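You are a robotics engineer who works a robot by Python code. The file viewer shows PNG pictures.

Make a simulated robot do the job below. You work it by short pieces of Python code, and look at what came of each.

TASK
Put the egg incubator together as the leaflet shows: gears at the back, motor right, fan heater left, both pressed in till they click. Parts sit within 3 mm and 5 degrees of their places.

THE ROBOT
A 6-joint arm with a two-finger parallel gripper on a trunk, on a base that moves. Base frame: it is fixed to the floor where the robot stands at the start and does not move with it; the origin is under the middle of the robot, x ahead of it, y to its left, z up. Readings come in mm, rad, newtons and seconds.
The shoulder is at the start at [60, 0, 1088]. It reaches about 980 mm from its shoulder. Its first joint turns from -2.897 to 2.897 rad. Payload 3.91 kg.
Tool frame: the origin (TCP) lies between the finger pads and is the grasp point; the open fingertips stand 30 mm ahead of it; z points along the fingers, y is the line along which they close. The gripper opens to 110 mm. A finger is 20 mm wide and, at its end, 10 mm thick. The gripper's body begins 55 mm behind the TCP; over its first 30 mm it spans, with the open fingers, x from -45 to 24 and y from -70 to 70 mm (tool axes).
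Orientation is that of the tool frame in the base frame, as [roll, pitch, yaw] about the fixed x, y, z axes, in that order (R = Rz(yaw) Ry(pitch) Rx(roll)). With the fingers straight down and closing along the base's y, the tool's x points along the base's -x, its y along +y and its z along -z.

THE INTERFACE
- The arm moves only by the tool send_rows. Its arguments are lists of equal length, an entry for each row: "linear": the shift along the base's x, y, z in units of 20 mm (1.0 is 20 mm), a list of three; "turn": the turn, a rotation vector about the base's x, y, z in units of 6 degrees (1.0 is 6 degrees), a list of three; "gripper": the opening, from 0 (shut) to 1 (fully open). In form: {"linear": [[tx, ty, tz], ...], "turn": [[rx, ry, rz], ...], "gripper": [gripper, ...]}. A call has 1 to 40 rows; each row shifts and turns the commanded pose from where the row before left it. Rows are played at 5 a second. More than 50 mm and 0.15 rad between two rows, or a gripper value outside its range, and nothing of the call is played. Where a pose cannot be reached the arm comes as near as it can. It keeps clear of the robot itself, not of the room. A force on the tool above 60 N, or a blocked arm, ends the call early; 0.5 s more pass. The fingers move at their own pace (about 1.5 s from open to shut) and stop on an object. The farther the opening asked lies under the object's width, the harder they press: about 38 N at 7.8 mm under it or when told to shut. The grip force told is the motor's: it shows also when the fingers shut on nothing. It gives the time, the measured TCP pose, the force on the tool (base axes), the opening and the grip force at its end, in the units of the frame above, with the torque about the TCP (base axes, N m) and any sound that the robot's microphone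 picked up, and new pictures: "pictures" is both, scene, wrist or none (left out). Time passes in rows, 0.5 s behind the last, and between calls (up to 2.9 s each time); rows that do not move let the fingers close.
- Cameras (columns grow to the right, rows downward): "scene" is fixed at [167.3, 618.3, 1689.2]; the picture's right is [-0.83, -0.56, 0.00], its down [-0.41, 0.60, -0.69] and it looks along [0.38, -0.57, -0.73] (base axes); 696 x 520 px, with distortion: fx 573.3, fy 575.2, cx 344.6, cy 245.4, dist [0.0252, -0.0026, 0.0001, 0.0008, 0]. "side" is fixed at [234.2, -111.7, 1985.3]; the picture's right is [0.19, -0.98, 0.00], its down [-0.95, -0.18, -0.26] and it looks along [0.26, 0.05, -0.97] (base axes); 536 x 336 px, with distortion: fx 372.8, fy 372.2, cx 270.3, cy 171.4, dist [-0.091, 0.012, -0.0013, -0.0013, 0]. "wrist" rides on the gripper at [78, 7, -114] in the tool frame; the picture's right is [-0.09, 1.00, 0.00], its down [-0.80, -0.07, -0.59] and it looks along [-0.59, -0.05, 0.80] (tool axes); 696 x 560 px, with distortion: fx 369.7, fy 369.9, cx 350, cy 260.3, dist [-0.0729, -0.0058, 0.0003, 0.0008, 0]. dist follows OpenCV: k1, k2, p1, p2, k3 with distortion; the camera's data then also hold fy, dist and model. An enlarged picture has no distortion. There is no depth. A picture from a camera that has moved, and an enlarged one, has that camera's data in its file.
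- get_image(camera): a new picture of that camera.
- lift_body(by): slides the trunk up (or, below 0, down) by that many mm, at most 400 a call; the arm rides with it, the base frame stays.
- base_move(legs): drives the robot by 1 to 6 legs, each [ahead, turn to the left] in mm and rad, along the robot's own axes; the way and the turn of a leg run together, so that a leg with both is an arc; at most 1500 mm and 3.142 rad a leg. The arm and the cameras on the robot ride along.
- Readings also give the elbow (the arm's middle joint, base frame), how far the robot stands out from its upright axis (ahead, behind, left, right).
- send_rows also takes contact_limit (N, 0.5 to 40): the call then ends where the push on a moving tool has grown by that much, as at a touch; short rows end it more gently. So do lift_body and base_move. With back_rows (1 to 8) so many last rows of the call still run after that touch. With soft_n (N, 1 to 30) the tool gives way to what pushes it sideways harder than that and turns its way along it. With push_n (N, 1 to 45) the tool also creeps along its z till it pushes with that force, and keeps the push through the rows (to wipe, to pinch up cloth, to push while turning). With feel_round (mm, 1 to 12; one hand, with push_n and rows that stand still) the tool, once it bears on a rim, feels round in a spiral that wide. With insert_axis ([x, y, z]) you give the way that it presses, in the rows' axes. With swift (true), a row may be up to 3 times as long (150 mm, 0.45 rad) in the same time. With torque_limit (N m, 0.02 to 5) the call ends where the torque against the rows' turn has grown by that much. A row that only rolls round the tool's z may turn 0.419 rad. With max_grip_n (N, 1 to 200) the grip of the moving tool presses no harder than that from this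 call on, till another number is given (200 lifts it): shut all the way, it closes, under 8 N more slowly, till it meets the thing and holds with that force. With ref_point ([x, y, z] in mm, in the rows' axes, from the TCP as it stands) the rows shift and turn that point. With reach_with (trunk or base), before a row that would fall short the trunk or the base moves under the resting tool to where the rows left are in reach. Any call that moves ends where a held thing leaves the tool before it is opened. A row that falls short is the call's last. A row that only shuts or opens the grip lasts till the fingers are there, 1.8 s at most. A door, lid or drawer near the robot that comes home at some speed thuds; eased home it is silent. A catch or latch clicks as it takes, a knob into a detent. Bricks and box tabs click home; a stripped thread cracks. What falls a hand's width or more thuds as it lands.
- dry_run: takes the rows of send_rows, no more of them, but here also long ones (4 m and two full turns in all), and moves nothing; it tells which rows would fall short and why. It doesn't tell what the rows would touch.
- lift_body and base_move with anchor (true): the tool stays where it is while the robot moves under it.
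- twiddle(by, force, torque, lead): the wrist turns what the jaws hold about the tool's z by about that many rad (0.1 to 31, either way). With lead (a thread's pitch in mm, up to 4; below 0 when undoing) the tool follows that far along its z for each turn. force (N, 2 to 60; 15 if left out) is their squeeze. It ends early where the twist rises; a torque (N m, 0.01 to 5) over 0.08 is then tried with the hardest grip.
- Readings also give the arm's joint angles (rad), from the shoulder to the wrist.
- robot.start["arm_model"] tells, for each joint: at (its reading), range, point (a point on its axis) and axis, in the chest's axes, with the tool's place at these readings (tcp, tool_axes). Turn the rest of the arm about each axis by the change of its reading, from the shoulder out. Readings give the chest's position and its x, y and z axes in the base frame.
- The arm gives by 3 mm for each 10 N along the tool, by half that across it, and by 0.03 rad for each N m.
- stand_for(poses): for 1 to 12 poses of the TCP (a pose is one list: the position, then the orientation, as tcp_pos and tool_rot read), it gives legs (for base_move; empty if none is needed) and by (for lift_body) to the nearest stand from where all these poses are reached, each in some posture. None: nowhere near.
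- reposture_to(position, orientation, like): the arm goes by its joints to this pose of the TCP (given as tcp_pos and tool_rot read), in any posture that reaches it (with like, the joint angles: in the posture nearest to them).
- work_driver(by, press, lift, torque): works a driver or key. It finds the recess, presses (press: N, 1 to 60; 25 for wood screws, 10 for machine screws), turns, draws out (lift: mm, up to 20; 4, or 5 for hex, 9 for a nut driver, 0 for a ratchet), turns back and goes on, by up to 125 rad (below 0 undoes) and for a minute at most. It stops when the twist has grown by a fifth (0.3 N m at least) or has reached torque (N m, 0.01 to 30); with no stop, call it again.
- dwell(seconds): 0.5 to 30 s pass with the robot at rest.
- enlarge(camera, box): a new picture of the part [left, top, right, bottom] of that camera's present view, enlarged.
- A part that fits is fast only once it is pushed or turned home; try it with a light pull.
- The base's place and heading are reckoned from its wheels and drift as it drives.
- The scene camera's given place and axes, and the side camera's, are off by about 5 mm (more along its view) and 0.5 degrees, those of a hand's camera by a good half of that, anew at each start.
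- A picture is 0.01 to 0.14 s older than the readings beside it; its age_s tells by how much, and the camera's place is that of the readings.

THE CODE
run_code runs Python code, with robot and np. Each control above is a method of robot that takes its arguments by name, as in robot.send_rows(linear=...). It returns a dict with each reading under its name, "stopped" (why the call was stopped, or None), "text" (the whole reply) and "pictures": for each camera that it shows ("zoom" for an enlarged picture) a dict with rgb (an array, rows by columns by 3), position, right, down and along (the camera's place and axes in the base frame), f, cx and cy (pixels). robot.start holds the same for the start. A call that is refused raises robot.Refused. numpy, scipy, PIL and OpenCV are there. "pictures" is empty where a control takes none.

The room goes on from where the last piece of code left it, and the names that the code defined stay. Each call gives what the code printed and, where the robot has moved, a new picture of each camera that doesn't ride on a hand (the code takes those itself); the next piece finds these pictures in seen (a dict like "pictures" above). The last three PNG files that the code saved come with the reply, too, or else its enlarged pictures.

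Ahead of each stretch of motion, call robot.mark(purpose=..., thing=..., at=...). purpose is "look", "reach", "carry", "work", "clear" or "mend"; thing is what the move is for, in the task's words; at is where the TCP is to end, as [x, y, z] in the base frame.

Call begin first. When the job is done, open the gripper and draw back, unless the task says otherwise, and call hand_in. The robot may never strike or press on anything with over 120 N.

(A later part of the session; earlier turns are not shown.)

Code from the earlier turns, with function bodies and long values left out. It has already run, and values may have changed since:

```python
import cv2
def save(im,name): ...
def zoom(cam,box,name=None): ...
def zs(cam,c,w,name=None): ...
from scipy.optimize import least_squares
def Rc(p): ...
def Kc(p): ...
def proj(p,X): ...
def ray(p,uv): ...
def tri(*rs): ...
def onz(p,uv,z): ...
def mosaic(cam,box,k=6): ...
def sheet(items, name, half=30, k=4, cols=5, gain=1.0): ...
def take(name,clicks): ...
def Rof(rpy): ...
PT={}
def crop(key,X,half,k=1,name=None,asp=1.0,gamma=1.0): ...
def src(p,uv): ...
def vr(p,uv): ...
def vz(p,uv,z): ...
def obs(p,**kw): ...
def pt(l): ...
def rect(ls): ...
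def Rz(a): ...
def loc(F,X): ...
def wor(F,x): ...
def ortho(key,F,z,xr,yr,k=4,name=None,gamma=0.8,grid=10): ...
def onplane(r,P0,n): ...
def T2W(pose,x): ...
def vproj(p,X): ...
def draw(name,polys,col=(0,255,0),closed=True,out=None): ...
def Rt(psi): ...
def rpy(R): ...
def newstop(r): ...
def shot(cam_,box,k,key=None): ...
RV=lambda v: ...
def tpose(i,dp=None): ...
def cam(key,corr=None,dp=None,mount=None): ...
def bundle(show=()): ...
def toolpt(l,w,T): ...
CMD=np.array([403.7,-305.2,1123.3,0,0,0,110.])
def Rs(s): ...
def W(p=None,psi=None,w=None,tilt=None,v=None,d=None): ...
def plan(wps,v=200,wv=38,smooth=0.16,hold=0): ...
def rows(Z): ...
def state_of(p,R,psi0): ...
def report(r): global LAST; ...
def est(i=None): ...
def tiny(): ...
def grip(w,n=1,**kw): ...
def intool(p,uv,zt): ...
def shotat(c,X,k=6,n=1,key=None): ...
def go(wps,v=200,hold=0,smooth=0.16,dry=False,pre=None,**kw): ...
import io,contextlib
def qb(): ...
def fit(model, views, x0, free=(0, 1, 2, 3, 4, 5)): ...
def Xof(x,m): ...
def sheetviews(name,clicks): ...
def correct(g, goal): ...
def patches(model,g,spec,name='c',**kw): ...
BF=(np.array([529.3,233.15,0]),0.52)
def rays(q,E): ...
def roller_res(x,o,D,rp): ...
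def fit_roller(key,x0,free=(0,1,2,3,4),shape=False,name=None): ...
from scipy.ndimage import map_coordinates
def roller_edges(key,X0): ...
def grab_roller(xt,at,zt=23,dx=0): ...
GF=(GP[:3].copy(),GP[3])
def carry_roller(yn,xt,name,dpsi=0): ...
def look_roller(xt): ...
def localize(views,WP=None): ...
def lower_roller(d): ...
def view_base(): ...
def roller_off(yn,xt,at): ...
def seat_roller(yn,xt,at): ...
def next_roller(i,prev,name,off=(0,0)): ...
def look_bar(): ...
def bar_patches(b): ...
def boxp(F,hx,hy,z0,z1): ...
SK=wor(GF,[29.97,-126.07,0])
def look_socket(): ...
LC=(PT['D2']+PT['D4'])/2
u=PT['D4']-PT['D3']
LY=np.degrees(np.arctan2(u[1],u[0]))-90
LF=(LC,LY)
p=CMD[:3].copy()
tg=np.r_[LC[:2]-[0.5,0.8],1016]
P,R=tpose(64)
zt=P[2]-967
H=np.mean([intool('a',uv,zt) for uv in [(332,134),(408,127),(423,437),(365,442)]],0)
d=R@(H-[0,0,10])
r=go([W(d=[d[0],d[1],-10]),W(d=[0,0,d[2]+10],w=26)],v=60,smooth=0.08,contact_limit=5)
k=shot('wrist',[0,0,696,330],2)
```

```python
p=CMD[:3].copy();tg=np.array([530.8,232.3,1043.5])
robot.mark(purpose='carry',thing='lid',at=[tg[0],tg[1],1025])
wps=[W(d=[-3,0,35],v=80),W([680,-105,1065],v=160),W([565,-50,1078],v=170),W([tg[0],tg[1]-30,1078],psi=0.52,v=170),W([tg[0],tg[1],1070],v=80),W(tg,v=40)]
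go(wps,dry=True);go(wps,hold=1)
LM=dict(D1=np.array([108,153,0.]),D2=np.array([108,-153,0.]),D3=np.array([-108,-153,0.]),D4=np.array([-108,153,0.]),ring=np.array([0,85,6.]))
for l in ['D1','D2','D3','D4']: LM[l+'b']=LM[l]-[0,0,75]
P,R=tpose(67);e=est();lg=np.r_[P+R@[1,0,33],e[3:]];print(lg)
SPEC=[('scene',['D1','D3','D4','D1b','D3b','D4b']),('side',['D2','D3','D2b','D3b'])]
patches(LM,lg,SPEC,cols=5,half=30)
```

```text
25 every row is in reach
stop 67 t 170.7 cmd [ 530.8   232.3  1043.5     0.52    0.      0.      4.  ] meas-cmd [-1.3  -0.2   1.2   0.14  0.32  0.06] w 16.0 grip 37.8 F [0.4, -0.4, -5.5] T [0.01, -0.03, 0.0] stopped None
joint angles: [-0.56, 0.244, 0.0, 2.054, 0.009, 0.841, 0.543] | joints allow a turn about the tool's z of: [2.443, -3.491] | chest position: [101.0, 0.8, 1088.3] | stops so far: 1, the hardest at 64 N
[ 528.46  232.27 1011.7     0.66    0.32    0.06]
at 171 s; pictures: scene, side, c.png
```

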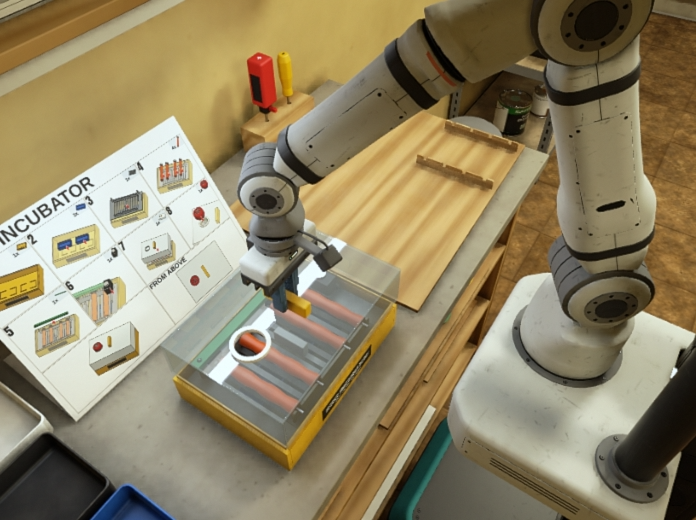

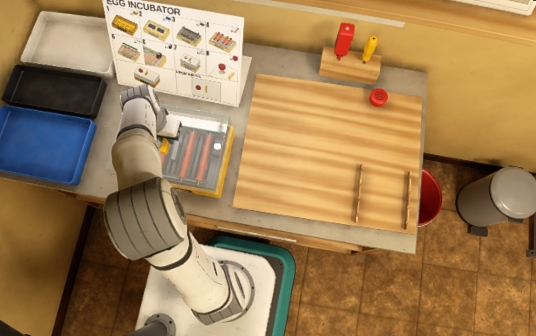

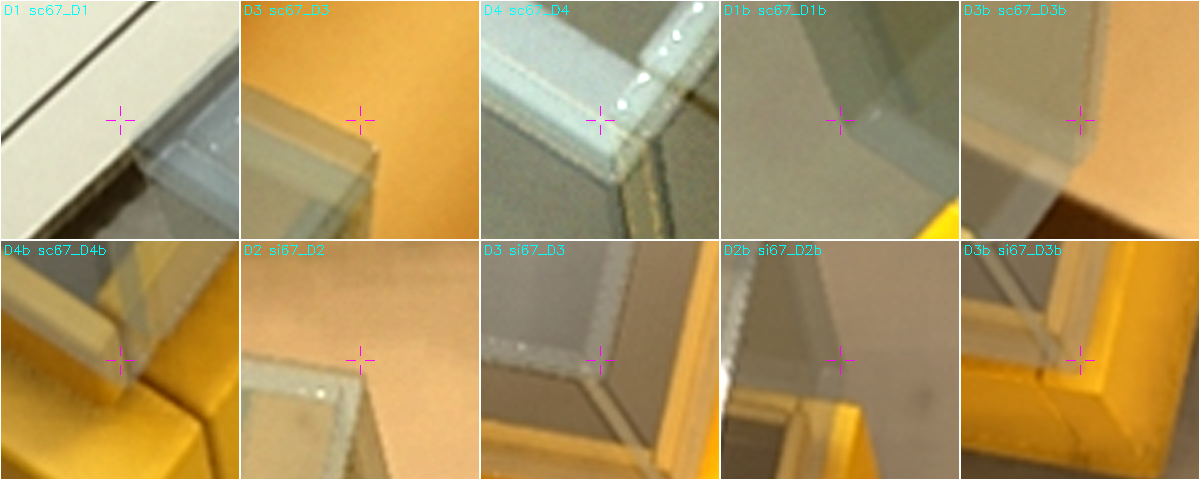

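```python
vs=sheetviews('c',[(130,149),(379,149),(609,158),(845,138),(1095,148),(129,390),(361,373),(600,377),(842,368),None])
lg=fit(LM,vs,lg)
for l in ['D1b','D2b','D3b','D4b']: print(l,loc(BF,Xof(lg,LM[l])))
print('foot centre',loc(BF,Xof(lg,[0,0,-75])))
patches({l:PT[l] for l in PT},np.zeros(6),[('scene',['O1','O3','O4']),('side',['L2','O3'])],name='b',cols=5,half=25)
```

```text
fit [ 527.27  232.67 1010.15    0.55    0.18   -0.15] res [ 1.2 -1.2 -1.3  0.5  0.3  0.1  1.9 -0.  -1.  -0.6 -0.4 -0.1 -1.1  0.3 -1.6 -0.5 -0.9  0.8]
D1b [106.07 152.83 935.9 ]
D2b [ 106.24 -153.17  934.95]
D3b [-109.76 -153.29  934.4 ]
D4b [-109.93  152.71  935.34]
foot centre [ -1.84  -0.23 935.15]
at 171 s; pictures: b.png
```

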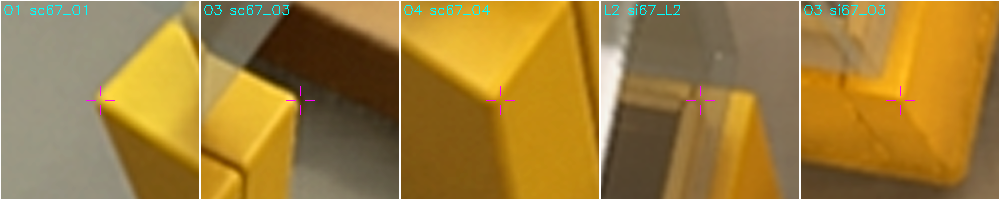

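```python
r=go([W(d=[1.45,0.25,-3.5],v=10),W(d=[0,0,-4],v=10)],smooth=0.08,contact_limit=4)
lg[:3]+=[1.7,0.25,-7.5];patches(LM,lg,SPEC,cols=5,half=30)
```

```text
stop 68 t 172.3 cmd [ 532.25  232.55 1036.      0.52    0.      0.      4.  ] meas-cmd [-0.25  0.95 -0.5   0.14  0.32  0.06] w 16.0 grip 38.1 F [0.3, 0.3, -5.3] T [0.01, -0.02, 0.01] stopped None
joint angles: [-0.56, 0.264, 0.0, 2.056, 0.009, 0.822, 0.541] | joints allow a turn about the tool's z of: [2.443, -3.491] | chest position: [101.1, 0.9, 1088.3] | stops so far: 1, the hardest at 64 N
at 172 s; pictures: scene, side, c.png
```

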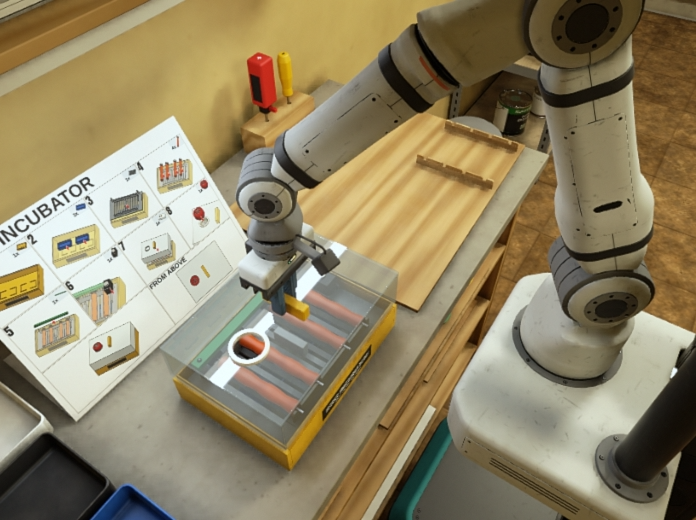

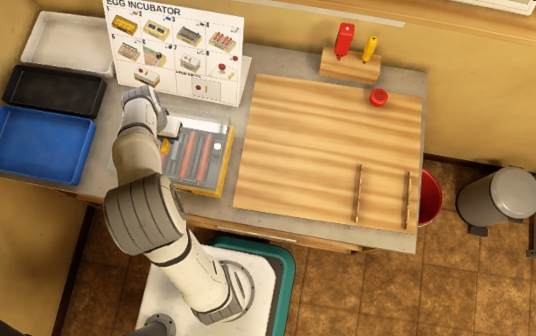

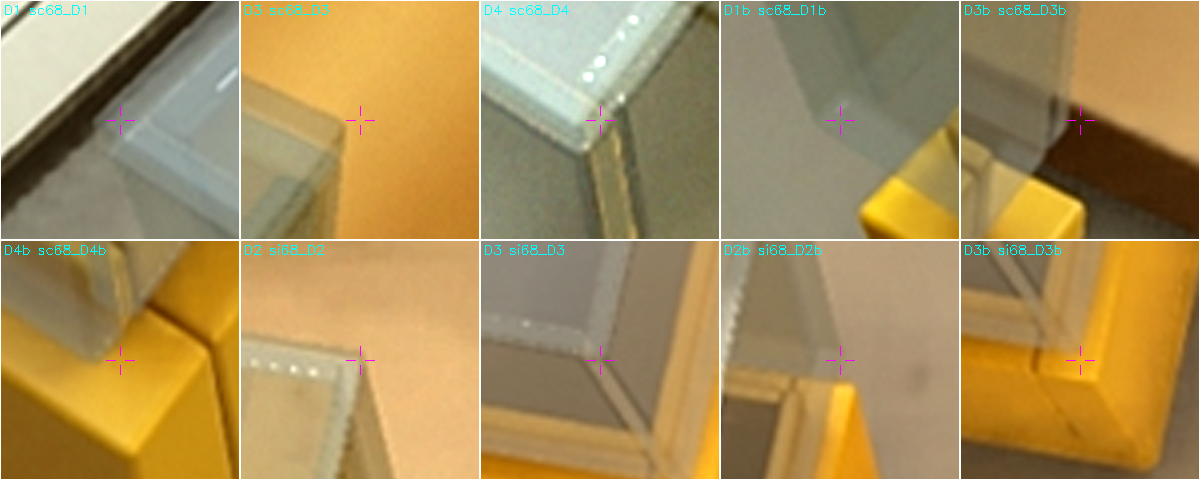

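```python
lg=fit(LM,sheetviews('c',[(95,123),(346,123),(575,130),(815,118),(1068,127),(99,365),(363,357),(603,358),(842,353),None]),lg)
c=loc(BF,Xof(lg,[0,0,-75]));print('foot centre',c)
d=np.array([-0.1,0,917.1])-c;zseat=CMD[2]+d[2];assert np.linalg.norm(d[:2])<2
r=go([W(d=[d[0],d[1],-1.2],v=4),W(d=[0,0,d[2]+1.2-3.5],v=8)],smooth=0.08,contact_limit=6);print(CMD[2]-zseat)
lg2=np.r_[wor(BF,[-0.1,0,992.1]),BF[1],0,0];patches(LM,lg2,SPEC,cols=5,half=30)
```

```text
fit [ 529.86  233.51 1002.13    0.46    0.08   -0.26] res [ 2.1 -0.4 -0.2  1.3  0.2 -0.3  2.3  0.  -0.7 -0.4 -0.6 -0.1 -1.3 -0.6 -1.9 -0.9 -0.7  0.3]
foot centre [  0.9    0.46 927.13]
stop 69 t 175.1 cmd [ 531.25  232.09 1026.8     0.52    0.      0.      4.  ] meas-cmd [ 0.55  0.01 -0.    0.09  0.2   0.17] w 16.0 grip 37.4 F [-0.5, 1.0, -5.4] T [0.14, 0.04, -0.07] stopped stopped in row 12: the force on the tool changed by as much as was asked; the commanded pose now lies on the row's line, as far along as the tool got
joint angles: [-0.559, 0.276, 0.0, 2.066, 0.005, 0.799, 0.543] | joints allow a turn about the tool's z of: [2.443, -3.491] | chest position: [101.0, 0.8, 1088.3] | stops so far: 1, the hardest at 64 N | stopped in row 12: the force on the tool changed by as much as was asked; the commanded pose now lies on the row's line, as far along as the tool got
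0.8283887833149493
at 175 s; pictures: scene, side, c.png
```

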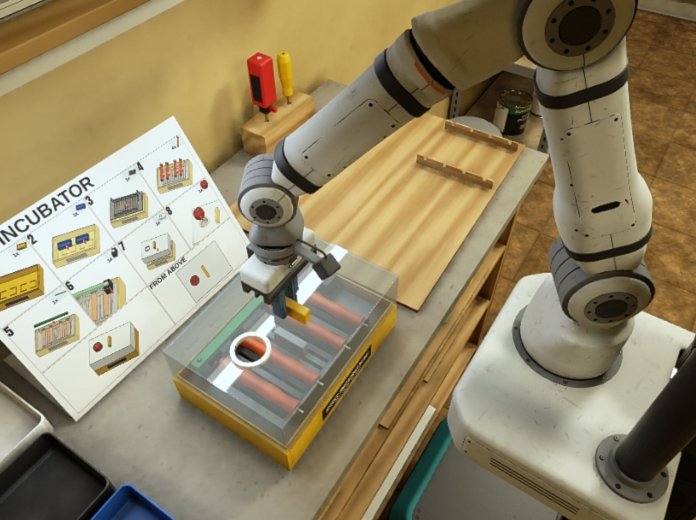

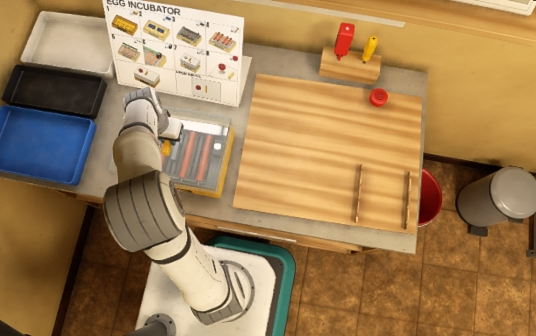

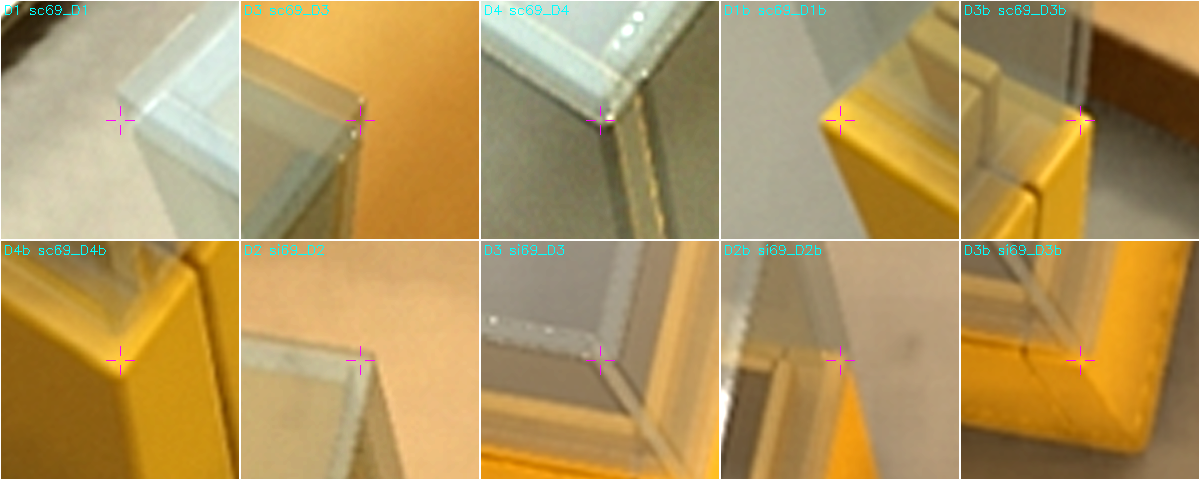

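```python
lg=fit(LM,sheetviews('c',[(116,96),(364,99),(601,99),(835,90),(1089,104),(121,338),(372,353),(612,353)]),lg2)
c=loc(BF,Xof(lg,[0,0,-75]));print('foot centre',c)
d=np.array([-0.1,0,917.1])-c
r=go([W(d=[0.6*d[0],0.6*d[1],d[2]-1.6],v=6)],smooth=0.06,hold=2)
patches(LM,lg2,SPEC,cols=5,half=30)
```

```text
fit [529.56 232.33 993.29   0.5   -0.04  -0.17] res [ 1.  -0.7 -0.3  0.5  0.1 -0.2  0.8  0.8 -2.2 -0.9 -0.5 -0.3 -1.4  0.1 -1.5  1. ]
foot centre [  0.47  -0.88 918.29]
stop 70 t 176.3 cmd [ 530.91  232.61 1024.01    0.52    0.      0.      4.  ] meas-cmd [ 0.69 -0.51  1.79  0.03  0.09  0.23] w 16.0 grip 38.0 F [-1.1, 0.2, 2.4] T [-0.11, 0.05, 0.03] stopped None
mean force: [-0.21, 0.0, 2.59] | joint angles: [-0.56, 0.279, 0.0, 2.065, 0.005, 0.799, 0.545] | joints allow a turn about the tool's z of: [2.443, -3.491] | chest position: [100.6, 0.6, 1088.3] | stops so far: 1, the hardest at 64 N
at 176 s; pictures: scene, side, c.png
```

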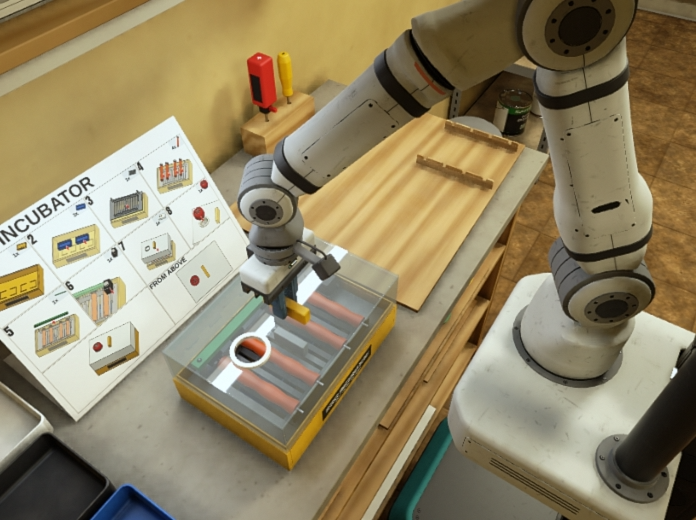

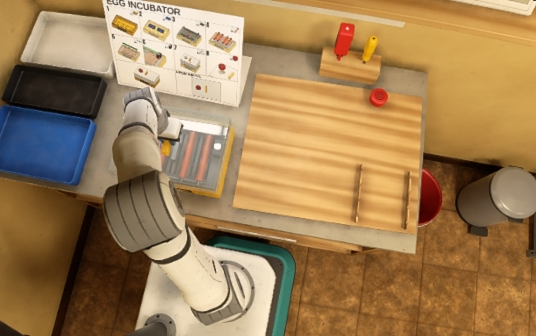

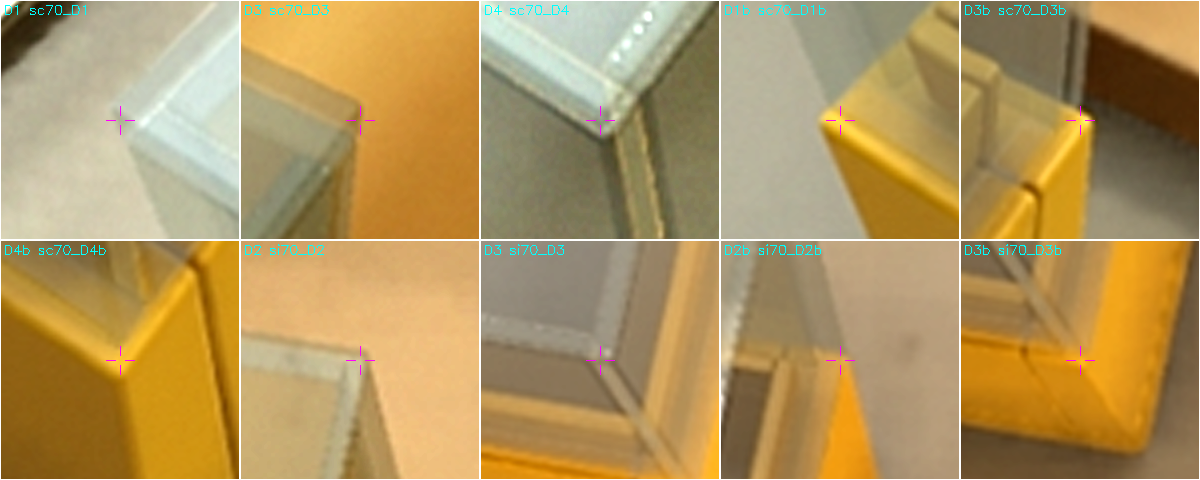

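```python
HC=PT['heat'].copy()
k=shotat('scene',HC,key='sc70h');crop(k,HC-[0,0,18],100,3.5,'c',0.9,0.6)
def circ(c,r,n=60): t=np.linspace(0,2*np.pi,n,endpoint=False);return np.array(c)+np.c_[r*np.cos(t),r*np.sin(t),0*t]
draw('c',[circ([HC[0],HC[1],868.7],22),circ([HC[0],HC[1],881],28),[HC]])
CMD[2]+=1.0;p=CMD[:3].copy();tg=np.r_[HC[:2]-[1.0,1.0],958]
robot.mark(purpose='clear',thing='lid',at=[p[0],p[1],1065])
grip(30)
wps=[W(d=[0,0,38],v=100),W([p[0]+15,p[1]-35,1075]),W([640,20,1065],w=74,v=220),W([tg[0]-22,tg[1]+28,990],psi=-8,v=220),W([tg[0]-2,tg[1]+2,975],v=120),W(tg,v=60)]
go(wps,dry=True)
robot.mark(purpose='reach',thing='fan heater',at=[tg[0],tg[1],917])
go(wps,hold=1)
k=shot('wrist',[130,40,570,330],3);crop(k,HC,400,1,'a',0.7,0.7);draw('a',[[HC]])
k=shotat('scene',CMD[:3]+[0,0,10]);crop(k,CMD[:3]+[0,0,10],250,1.5,'b',1,0.7);
```

```text
stop 71 t 177.5 cmd [ 530.91  232.61 1025.01    0.52    0.      0.     30.  ] meas-cmd [ 0.99 -0.51  0.69  0.03  0.2   0.23] w 29.9 grip 0.1 F [0.4, 0.6, -0.3] T [0.02, -0.01, -0.03] stopped None
mean force: [-0.05, 0.19, -1.32] | joint angles: [-0.56, 0.279, 0.0, 2.065, 0.005, 0.799, 0.543] | joints allow a turn about the tool's z of: [2.443, -3.491] | chest position: [100.8, 0.7, 1088.3] | stops so far: 1, the hardest at 64 N
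23 every row is in reach
stop 72 t 182.6 cmd [ 832.83 -356.54  958.     -8.      0.      0.     74.  ] meas-cmd [ 0.27  0.14 -0.1   0.46  0.24  0.26] w 74.1 grip 0.0 F [-0.2, 0.6, -0.1] T [-0.03, 0.0, -0.02] stopped None
joint angles: [0.485, 1.246, 0.0, 0.473, 0.003, 1.428, -0.354] | joints allow a turn about the tool's z of: [3.316, -2.618] | chest position: [100.8, 0.6, 1088.3] | stops so far: 1, the hardest at 64 N
at 183 s; pictures: scene, side, c.png, a.png, b.png
```

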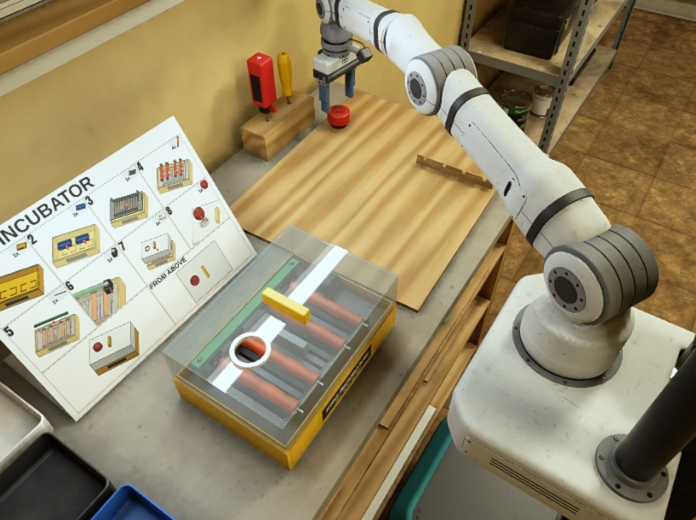

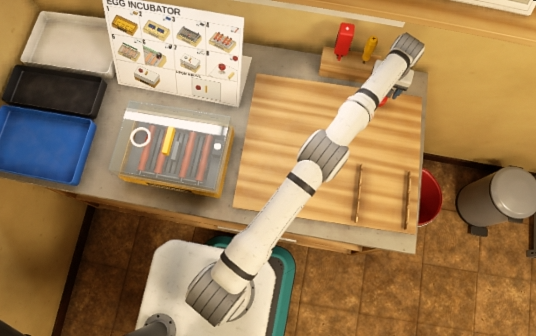

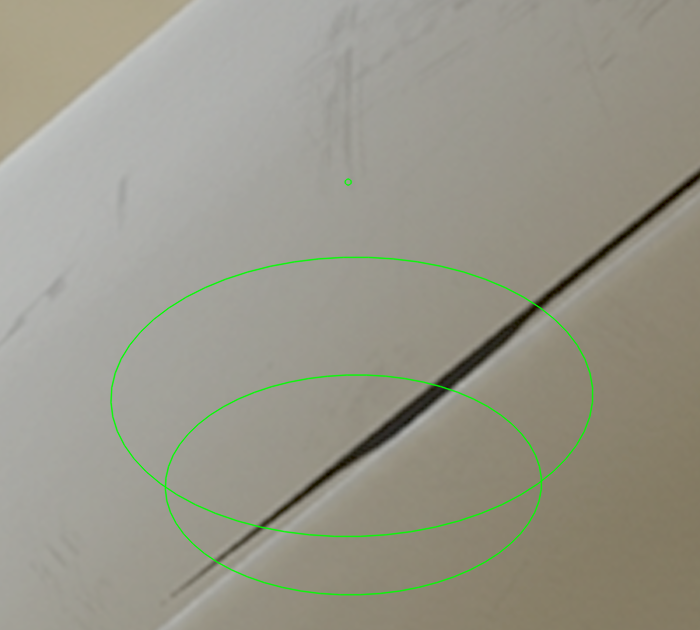

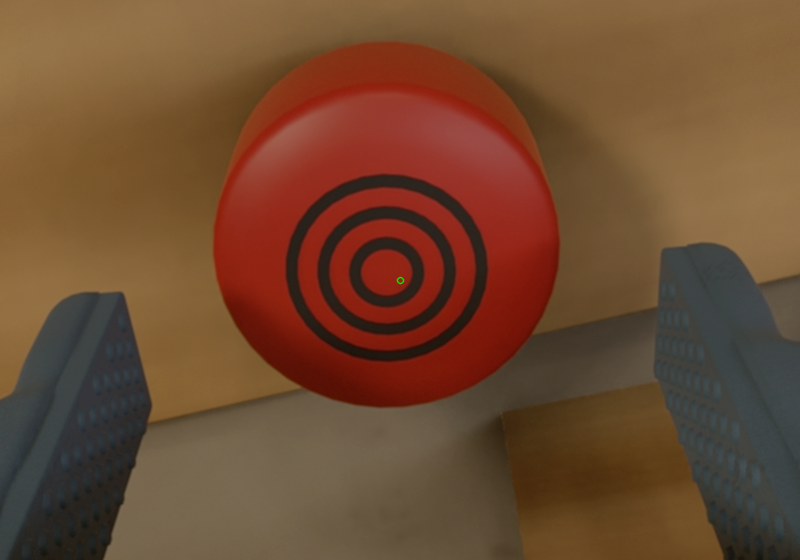

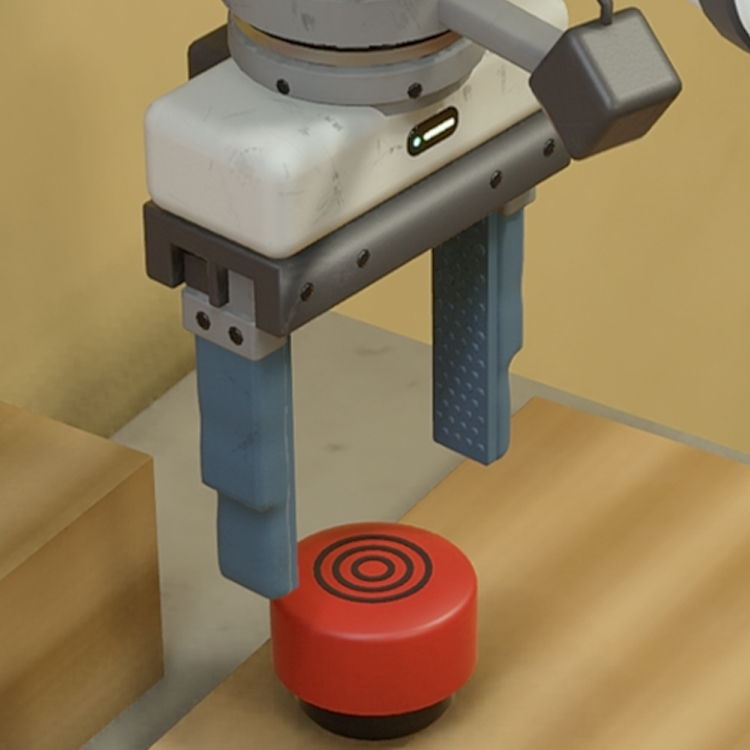

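```python
e=localize([('a',dict(heat=(387,272))),('b',dict(TS4=(307,292),TS3=(363,258),TS2=(496,179),TS1=(549,147),TCpm=(203,321),TCpp=(235,336)))])
print(HC-e[:3],vz('b',(373,568),HC[2])-HC)
k=shotat('scene',HC,key='sc72h');crop(k,HC-[0,0,18],100,3,'c',0.9,0.6);draw('c',[circ([HC[0],HC[1],868.7],22),circ([HC[0],HC[1],881],28),[HC]])
RC=wor(BF,[0,84.5,998.5])
def fit_ring(keys,c0):
    c=np.array(c0,float);rr=[22.5,29.1]
    for it in range(3):
        obs_=[]
        for k in keys:
            q=cam(k);f=cv2.GaussianBlur(q['rgb'].astype(np.float32).min(2),(0,0),0.8)
            for j,sg in ((0,1),(1,-1)):
                for a in np.linspace(0,2*np.pi,72,endpoint=False):
                    n=np.array([np.cos(a),np.sin(a),0]);v=q['position']-c
                    if sg*(n@v)<0.15*np.linalg.norm(v[:2]): continue   # only edges with no wall in view
                    t=np.arange(-2,2.01,0.1)*(1 if it==0 else 0.5);uv=proj(q,c+np.outer(rr[j]+t,n));g_=sg*np.diff(map_coordinates(f,[uv[:,1],uv[:,0]],order=1))
                    if g_.sum()<25: continue
                    w_=np.clip(g_,0,None)**3;obs_.append((k,j,((uv[1:]+uv[:-1])/2*w_[:,None]).sum(0)/w_.sum()))
        Rs_=[(j,ray(cam(k),uv)) for k,j,uv in obs_]
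        def res(x): return np.r_[[np.linalg.norm((o+d*(x[2]-o[2])/d[2]-x[:3]))-x[3+j] for j,(o,d) in Rs_],0.3*(x[3]-22.5),0.3*(x[4]-29.1)]
        s=least_squares(res,np.r_[c,rr],loss='soft_l1',f_scale=0.15);c=s.x[:3];rr=s.x[3:]
    print('ring',c,rr,len(obs_),np.median(np.abs(s.fun)));return c
k1=shotat('scene',RC,key='sc72r');k2=shotat('side',RC,key='si72r');RC=fit_ring([k1,k2],RC);print(loc(BF,RC))
crop(k1,RC,150,2,'a',1);crop(k2,RC,100,3,'b',1)
for n in 'ab': draw(n,[circ(RC,22.5),circ(RC,29.1)],col=(255,0,255))
```

```text
dp [ 2.02  1.57 -0.69  0.06 -0.02 -0.  ] res [ 0.2  0.2  0.3 -0.4  0.4  0.1  0.3 -0.2  0.2  0.1 -0.4 -0.1  0.1  0.1] est-cmd [ 2.3   1.7  -0.79  0.46  0.3   0.24]
[ -1.3   -0.7  -47.33] [-0.02  0.04  0.  ]
ring [529.15 317.61 998.47] [22.68 29.02] 121 0.02313835494873473
[  0.62  84.46 998.47]
at 183 s; pictures: c.png, a.png, b.png
```

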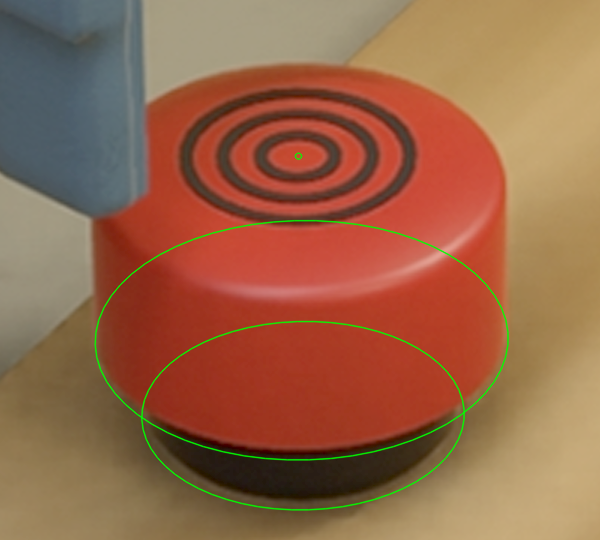

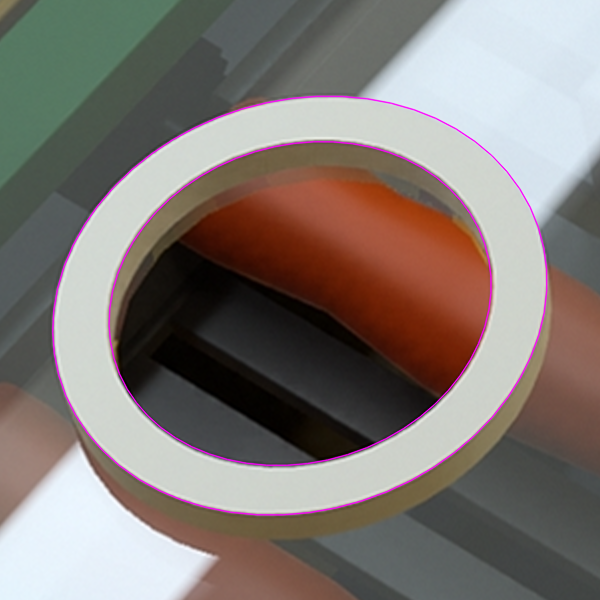

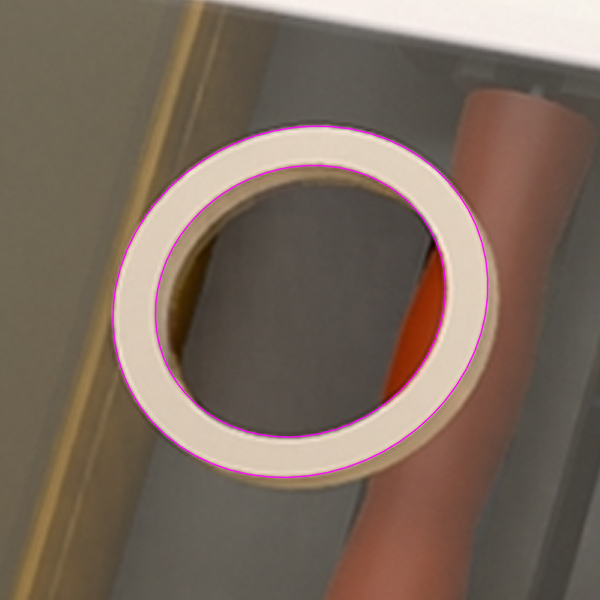

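```python
d=np.r_[HC[:2],919]-e[:3];d[0]-=0.3
r=go([W(d=[d[0],d[1],-10]),W(d=[0,0,d[2]+10],w=66)],v=60,smooth=0.08,contact_limit=5)
if not r['stopped']: grip(45,3)
k=shot('wrist',[130,40,570,330],3);crop(k,HC,400,1,'a',0.7,0.7);
k=shotat('scene',CMD[:3]+[0,0,10]);crop(k,CMD[:3]+[0,0,10],250,1.5,'b',1,0.7);
```

```text
stop 73 t 184.8 cmd [ 831.23 -357.24  919.79   -8.      0.      0.     66.  ] meas-cmd [ 2.27 -0.46 -0.99 -0.11  0.35  0.18] w 67.0 grip 0.1 F [-0.9, 0.1, 0.7] T [-0.01, -0.01, -0.01] stopped None
joint angles: [0.487, 1.267, 0.0, 0.531, 0.003, 1.347, -0.347] | joints allow a turn about the tool's z of: [3.316, -2.618] | chest position: [100.9, 0.6, 1088.3] | stops so far: 1, the hardest at 64 N
stop 74 t 186.0 cmd [ 831.23 -357.24  919.79   -8.      0.      0.     45.  ] meas-cmd [ 3.57  0.24 -1.09 -0.11  0.36  0.24] w 54.3 grip 35.0 F [-0.1, -0.4, -0.4] T [0.01, 0.02, 0.03] stopped None
mean force: [0.13, -0.13, 0.2] | joint angles: [0.487, 1.272, 0.0, 0.524, 0.003, 1.353, -0.347] | joints allow a turn about the tool's z of: [3.316, -2.618] | chest position: [101.0, 0.5, 1088.3] | stops so far: 1, the hardest at 64 N
at 186 s; pictures: scene, side, a.png, b.png
```

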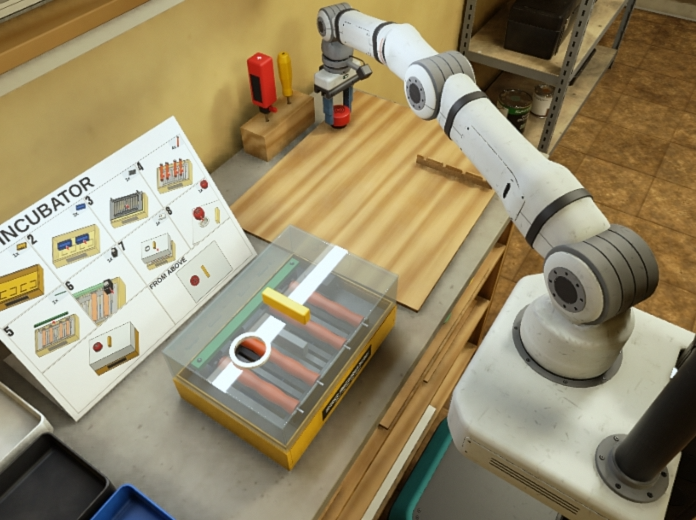

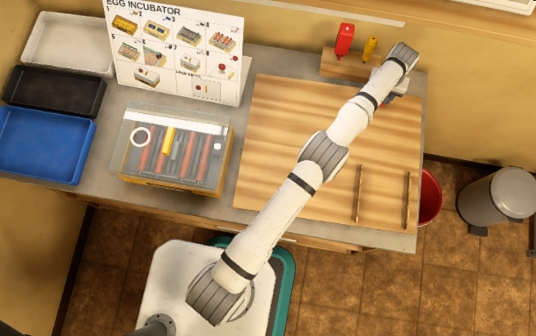

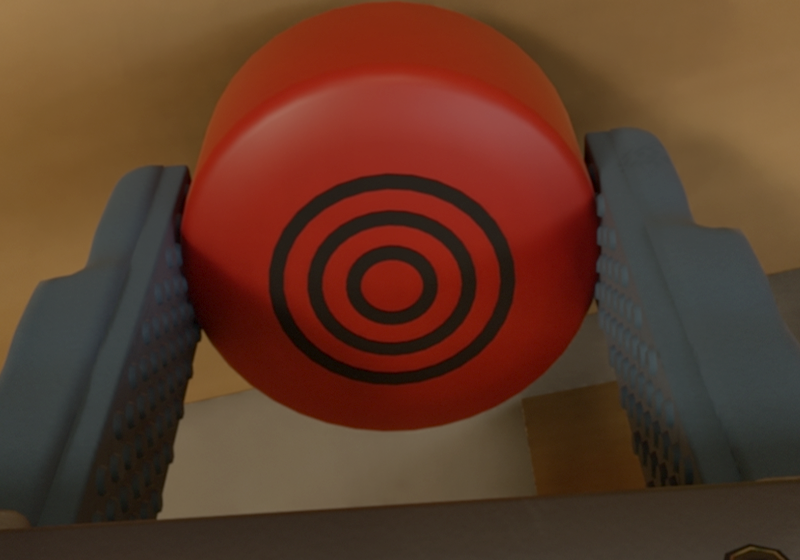

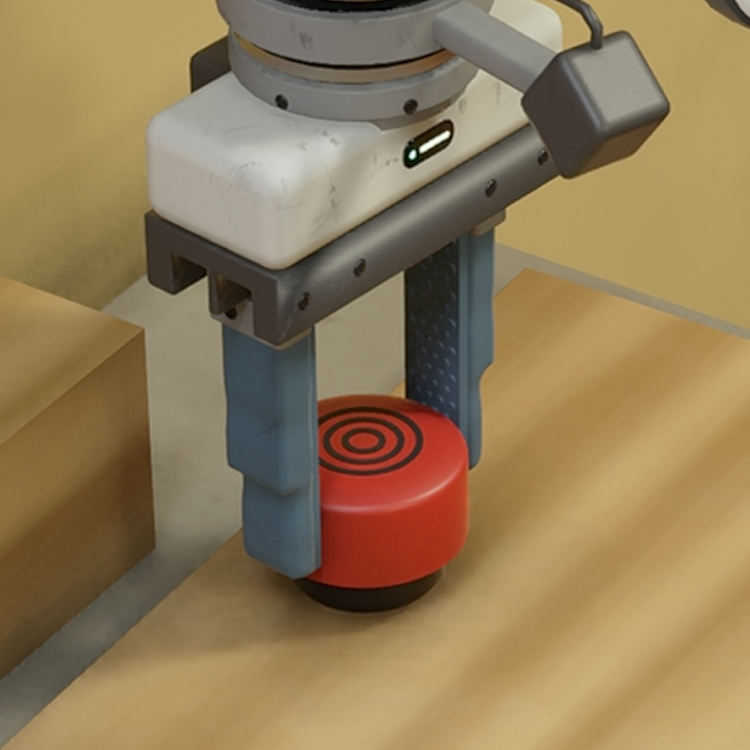

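```python
Hn=vz('b',(363,440),HC[2])
e=localize([('a',dict(heat=(392,287))),('b',dict(TS4=(304,301),TS3=(359,267),TS2=(490,187)))],dict(heat=Hn))
P,R=tpose(74);ht=(Hn-P)@R;hax=np.array([0,0,-1.])@R;print(ht,hax)
p=CMD[:3].copy();tg=RC+[0,0,41.2+8]-Rt(-8)@ht-[-0.3,0.0,0.5]
robot.mark(purpose='carry',thing='fan heater',at=[tg[0],tg[1],1035])
wps=[W(d=[-2,1,35],v=90),W([790,-300,1010],v=170),W([640,-20,1100],v=220),W([tg[0]+3,tg[1]-25,1102],v=200),W([tg[0],tg[1],1088],v=100),W(tg+[0,0,5],v=50),W(tg,v=18)]
go(wps,dry=True);go(wps,hold=1)
def look_heater():
    k=shot('wrist',[130,20,570,330],3);crop(k,RC+[-5,0,25],340,1.3,'a',0.9,0.7);draw('a',[circ(RC,22.68),circ(RC,29.02)],col=(255,0,255))
    k=shotat('scene',RC+[0,0,55],n=1.6);crop(k,RC+[0,0,55],290,1.7,'b',1,0.7)
look_heater()
```

```text
dp [-0.32  1.65 -0.08  0.02 -0.01  0.02] res [-0.4 -0.8  0.1 -0.5  0.4  0.   0.8  0.6] est-cmd [ 3.25  1.9  -1.17 -0.09  0.38  0.23]
[0.44 0.07 8.73] [-0.   -0.01  1.  ]
30 every row is in reach
stop 75 t 192.3 cmd [ 529.88  317.48 1055.9    -8.      0.      0.     45.  ] meas-cmd [ 0.02  0.02 -2.1  -0.11  0.36  0.24] w 54.3 grip 34.5 F [0.5, -0.2, -0.9] T [0.02, 0.05, 0.03] stopped None
joint angles: [-0.709, 0.34, 0.0, 1.881, 0.009, 0.92, 0.843] | joints allow a turn about the tool's z of: [2.094, -3.84] | chest position: [100.8, 0.7, 1088.3] | stops so far: 1, the hardest at 64 N
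at 192 s; pictures: scene, side, a.png, b.png
```

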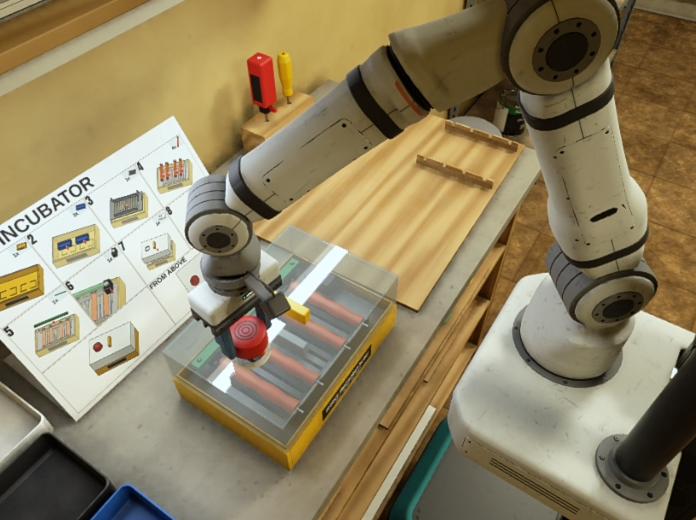

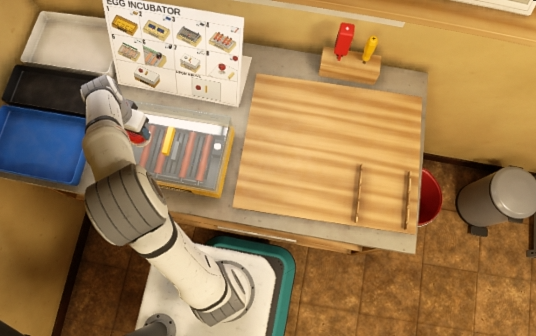

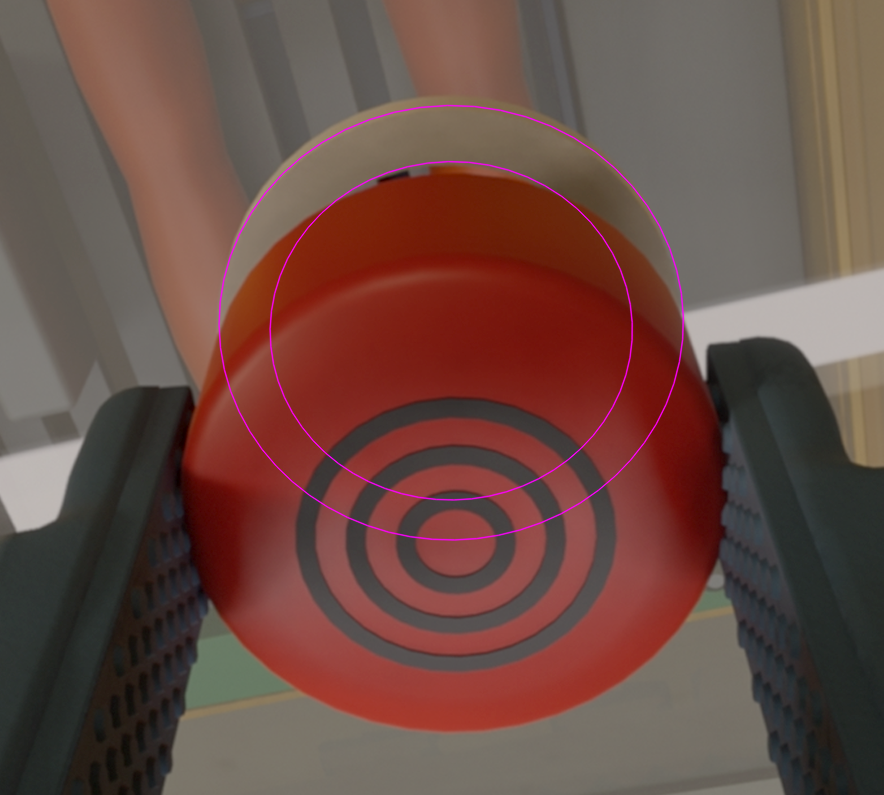

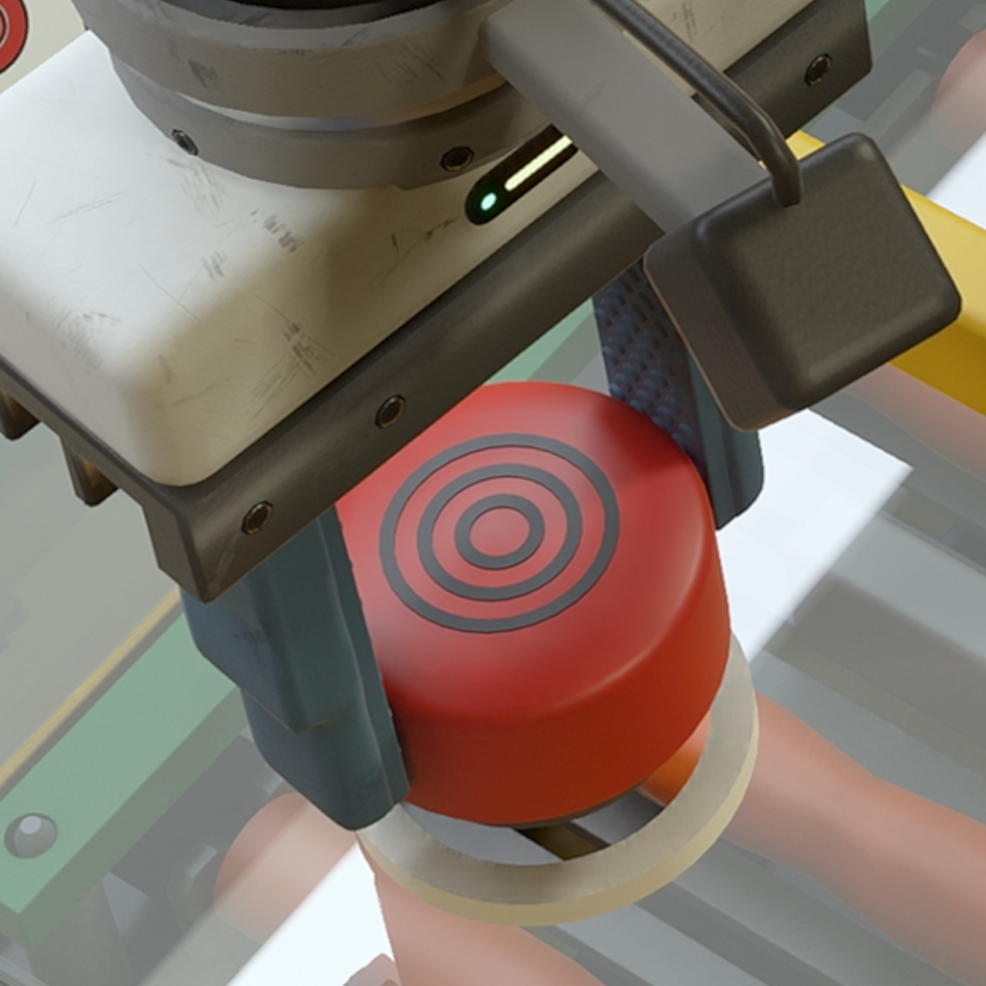

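```python
WR=dict(ri=vz('a',(452,161.5),RC[2]))
e=localize([('a',dict(ri=(452,166.5))),('b',dict(TS4=(258,517),TS3=(390,410),TS1=(819,69)))],WR)
P,R=tpose(75);top=P+R@ht;X,er=tri(vr('a',(456,543)),vr('b',(500,531)));print(top-RC,X-RC,er,'foot',top+41.2*R@hax-RC)
crop('w75',RC+[-12,0,8],220,2.3,'a',0.55,0.5);draw('a',[circ(RC,22.68),circ(RC,29.02),circ(RC-[0,0,6],29.02)],col=(255,0,255))
k=shotat('side',RC+[0,0,20]);crop(k,RC+[0,0,25],100,3.5,'b',1,0.7);draw('b',[circ(RC,29.02),circ(top+27*R@hax,27.6),[top]],col=(0,255,0))
```

```text
dp [-0.38  0.14  0.1  -0.    0.04 -0.  ] res [-0.2 -0.7 -0.1 -0.5  0.6  0.4 -0.3  0.2] est-cmd [-0.36  0.17 -2.   -0.12  0.36  0.28]
[-0.1   0.22 46.7 ] [ 0.01  0.29 46.66] [0.02, 0.02] foot [-0.14  0.21  5.5 ]
at 192 s; pictures: a.png, b.png
```

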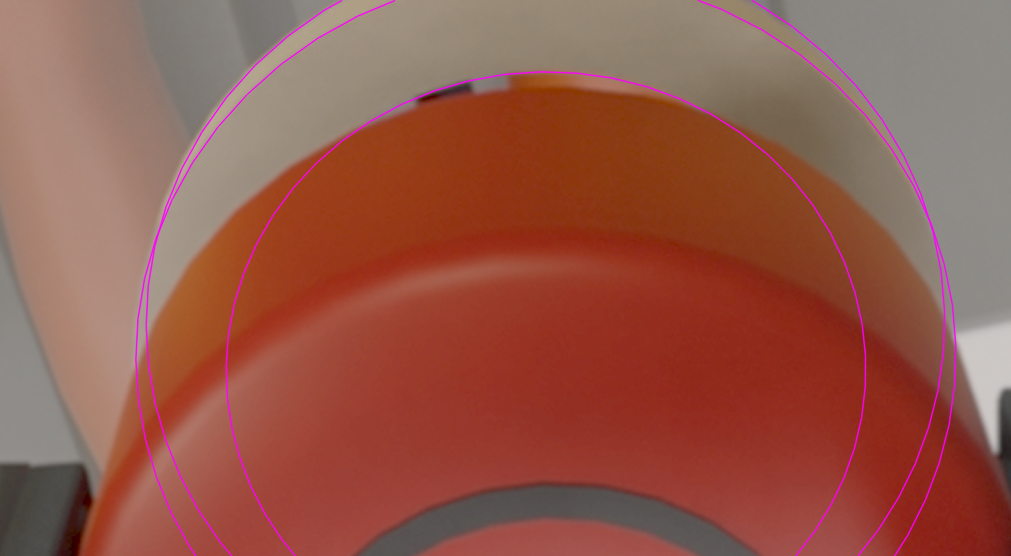

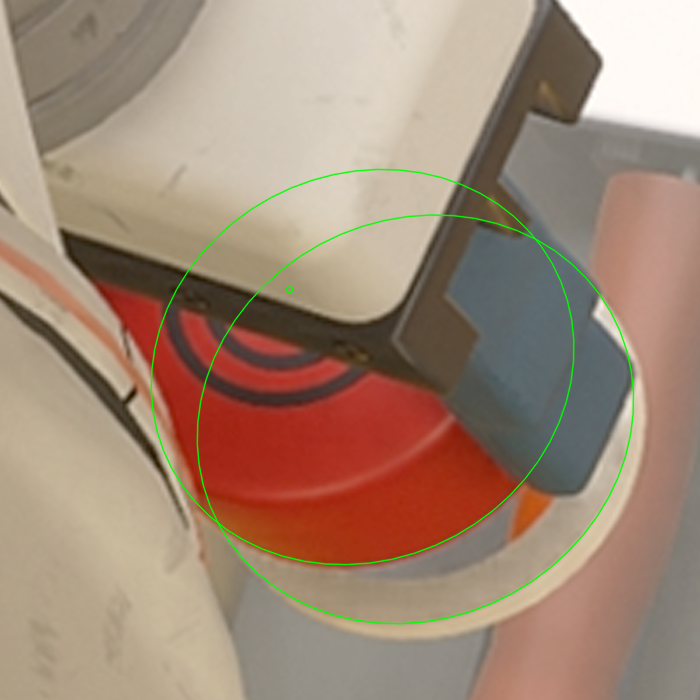

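```python
zseat=CMD[2]-19.7
robot.mark(purpose='work',thing='fan heater',at=[CMD[0],CMD[1],zseat])
r=go([W(d=[-0.2,-0.45,-3],v=10),W(d=[0,0,-12],v=11),W(d=[0,0,-9.5],v=7)],smooth=0.08,contact_limit=11);print(CMD[2]-zseat)
k=shotat('scene',RC+[0,0,45],n=1.4);crop(k,RC+[0,0,35],220,1.7,'b',1,0.7);draw('b',[[RC+[0,0,27]],circ(RC,29.02)])
```

```text
stop 76 t 195.7 cmd [ 529.68  317.03 1034.1    -8.      0.      0.     45.  ] meas-cmd [ 0.82  0.57 -0.   -0.17  0.47  0.22] w 54.3 grip 34.8 F [0.2, -1.2, -2.3] T [0.07, -0.03, 0.0] stopped stopped in row 14: the force on the tool changed by as much as was asked; the commanded pose now lies on the row's line, as far along as the tool got
joint angles: [-0.709, 0.365, 0.0, 1.902, 0.01, 0.873, 0.841] | joints allow a turn about the tool's z of: [2.094, -3.84] | chest position: [100.9, 0.7, 1088.2] | heard: snap | stops so far: 1, the hardest at 64 N | stopped in row 14: the force on the tool changed by as much as was asked; the commanded pose now lies on the row's line, as far along as the tool got
-2.1010475865166427
at 196 s; pictures: scene, side, b.png
```

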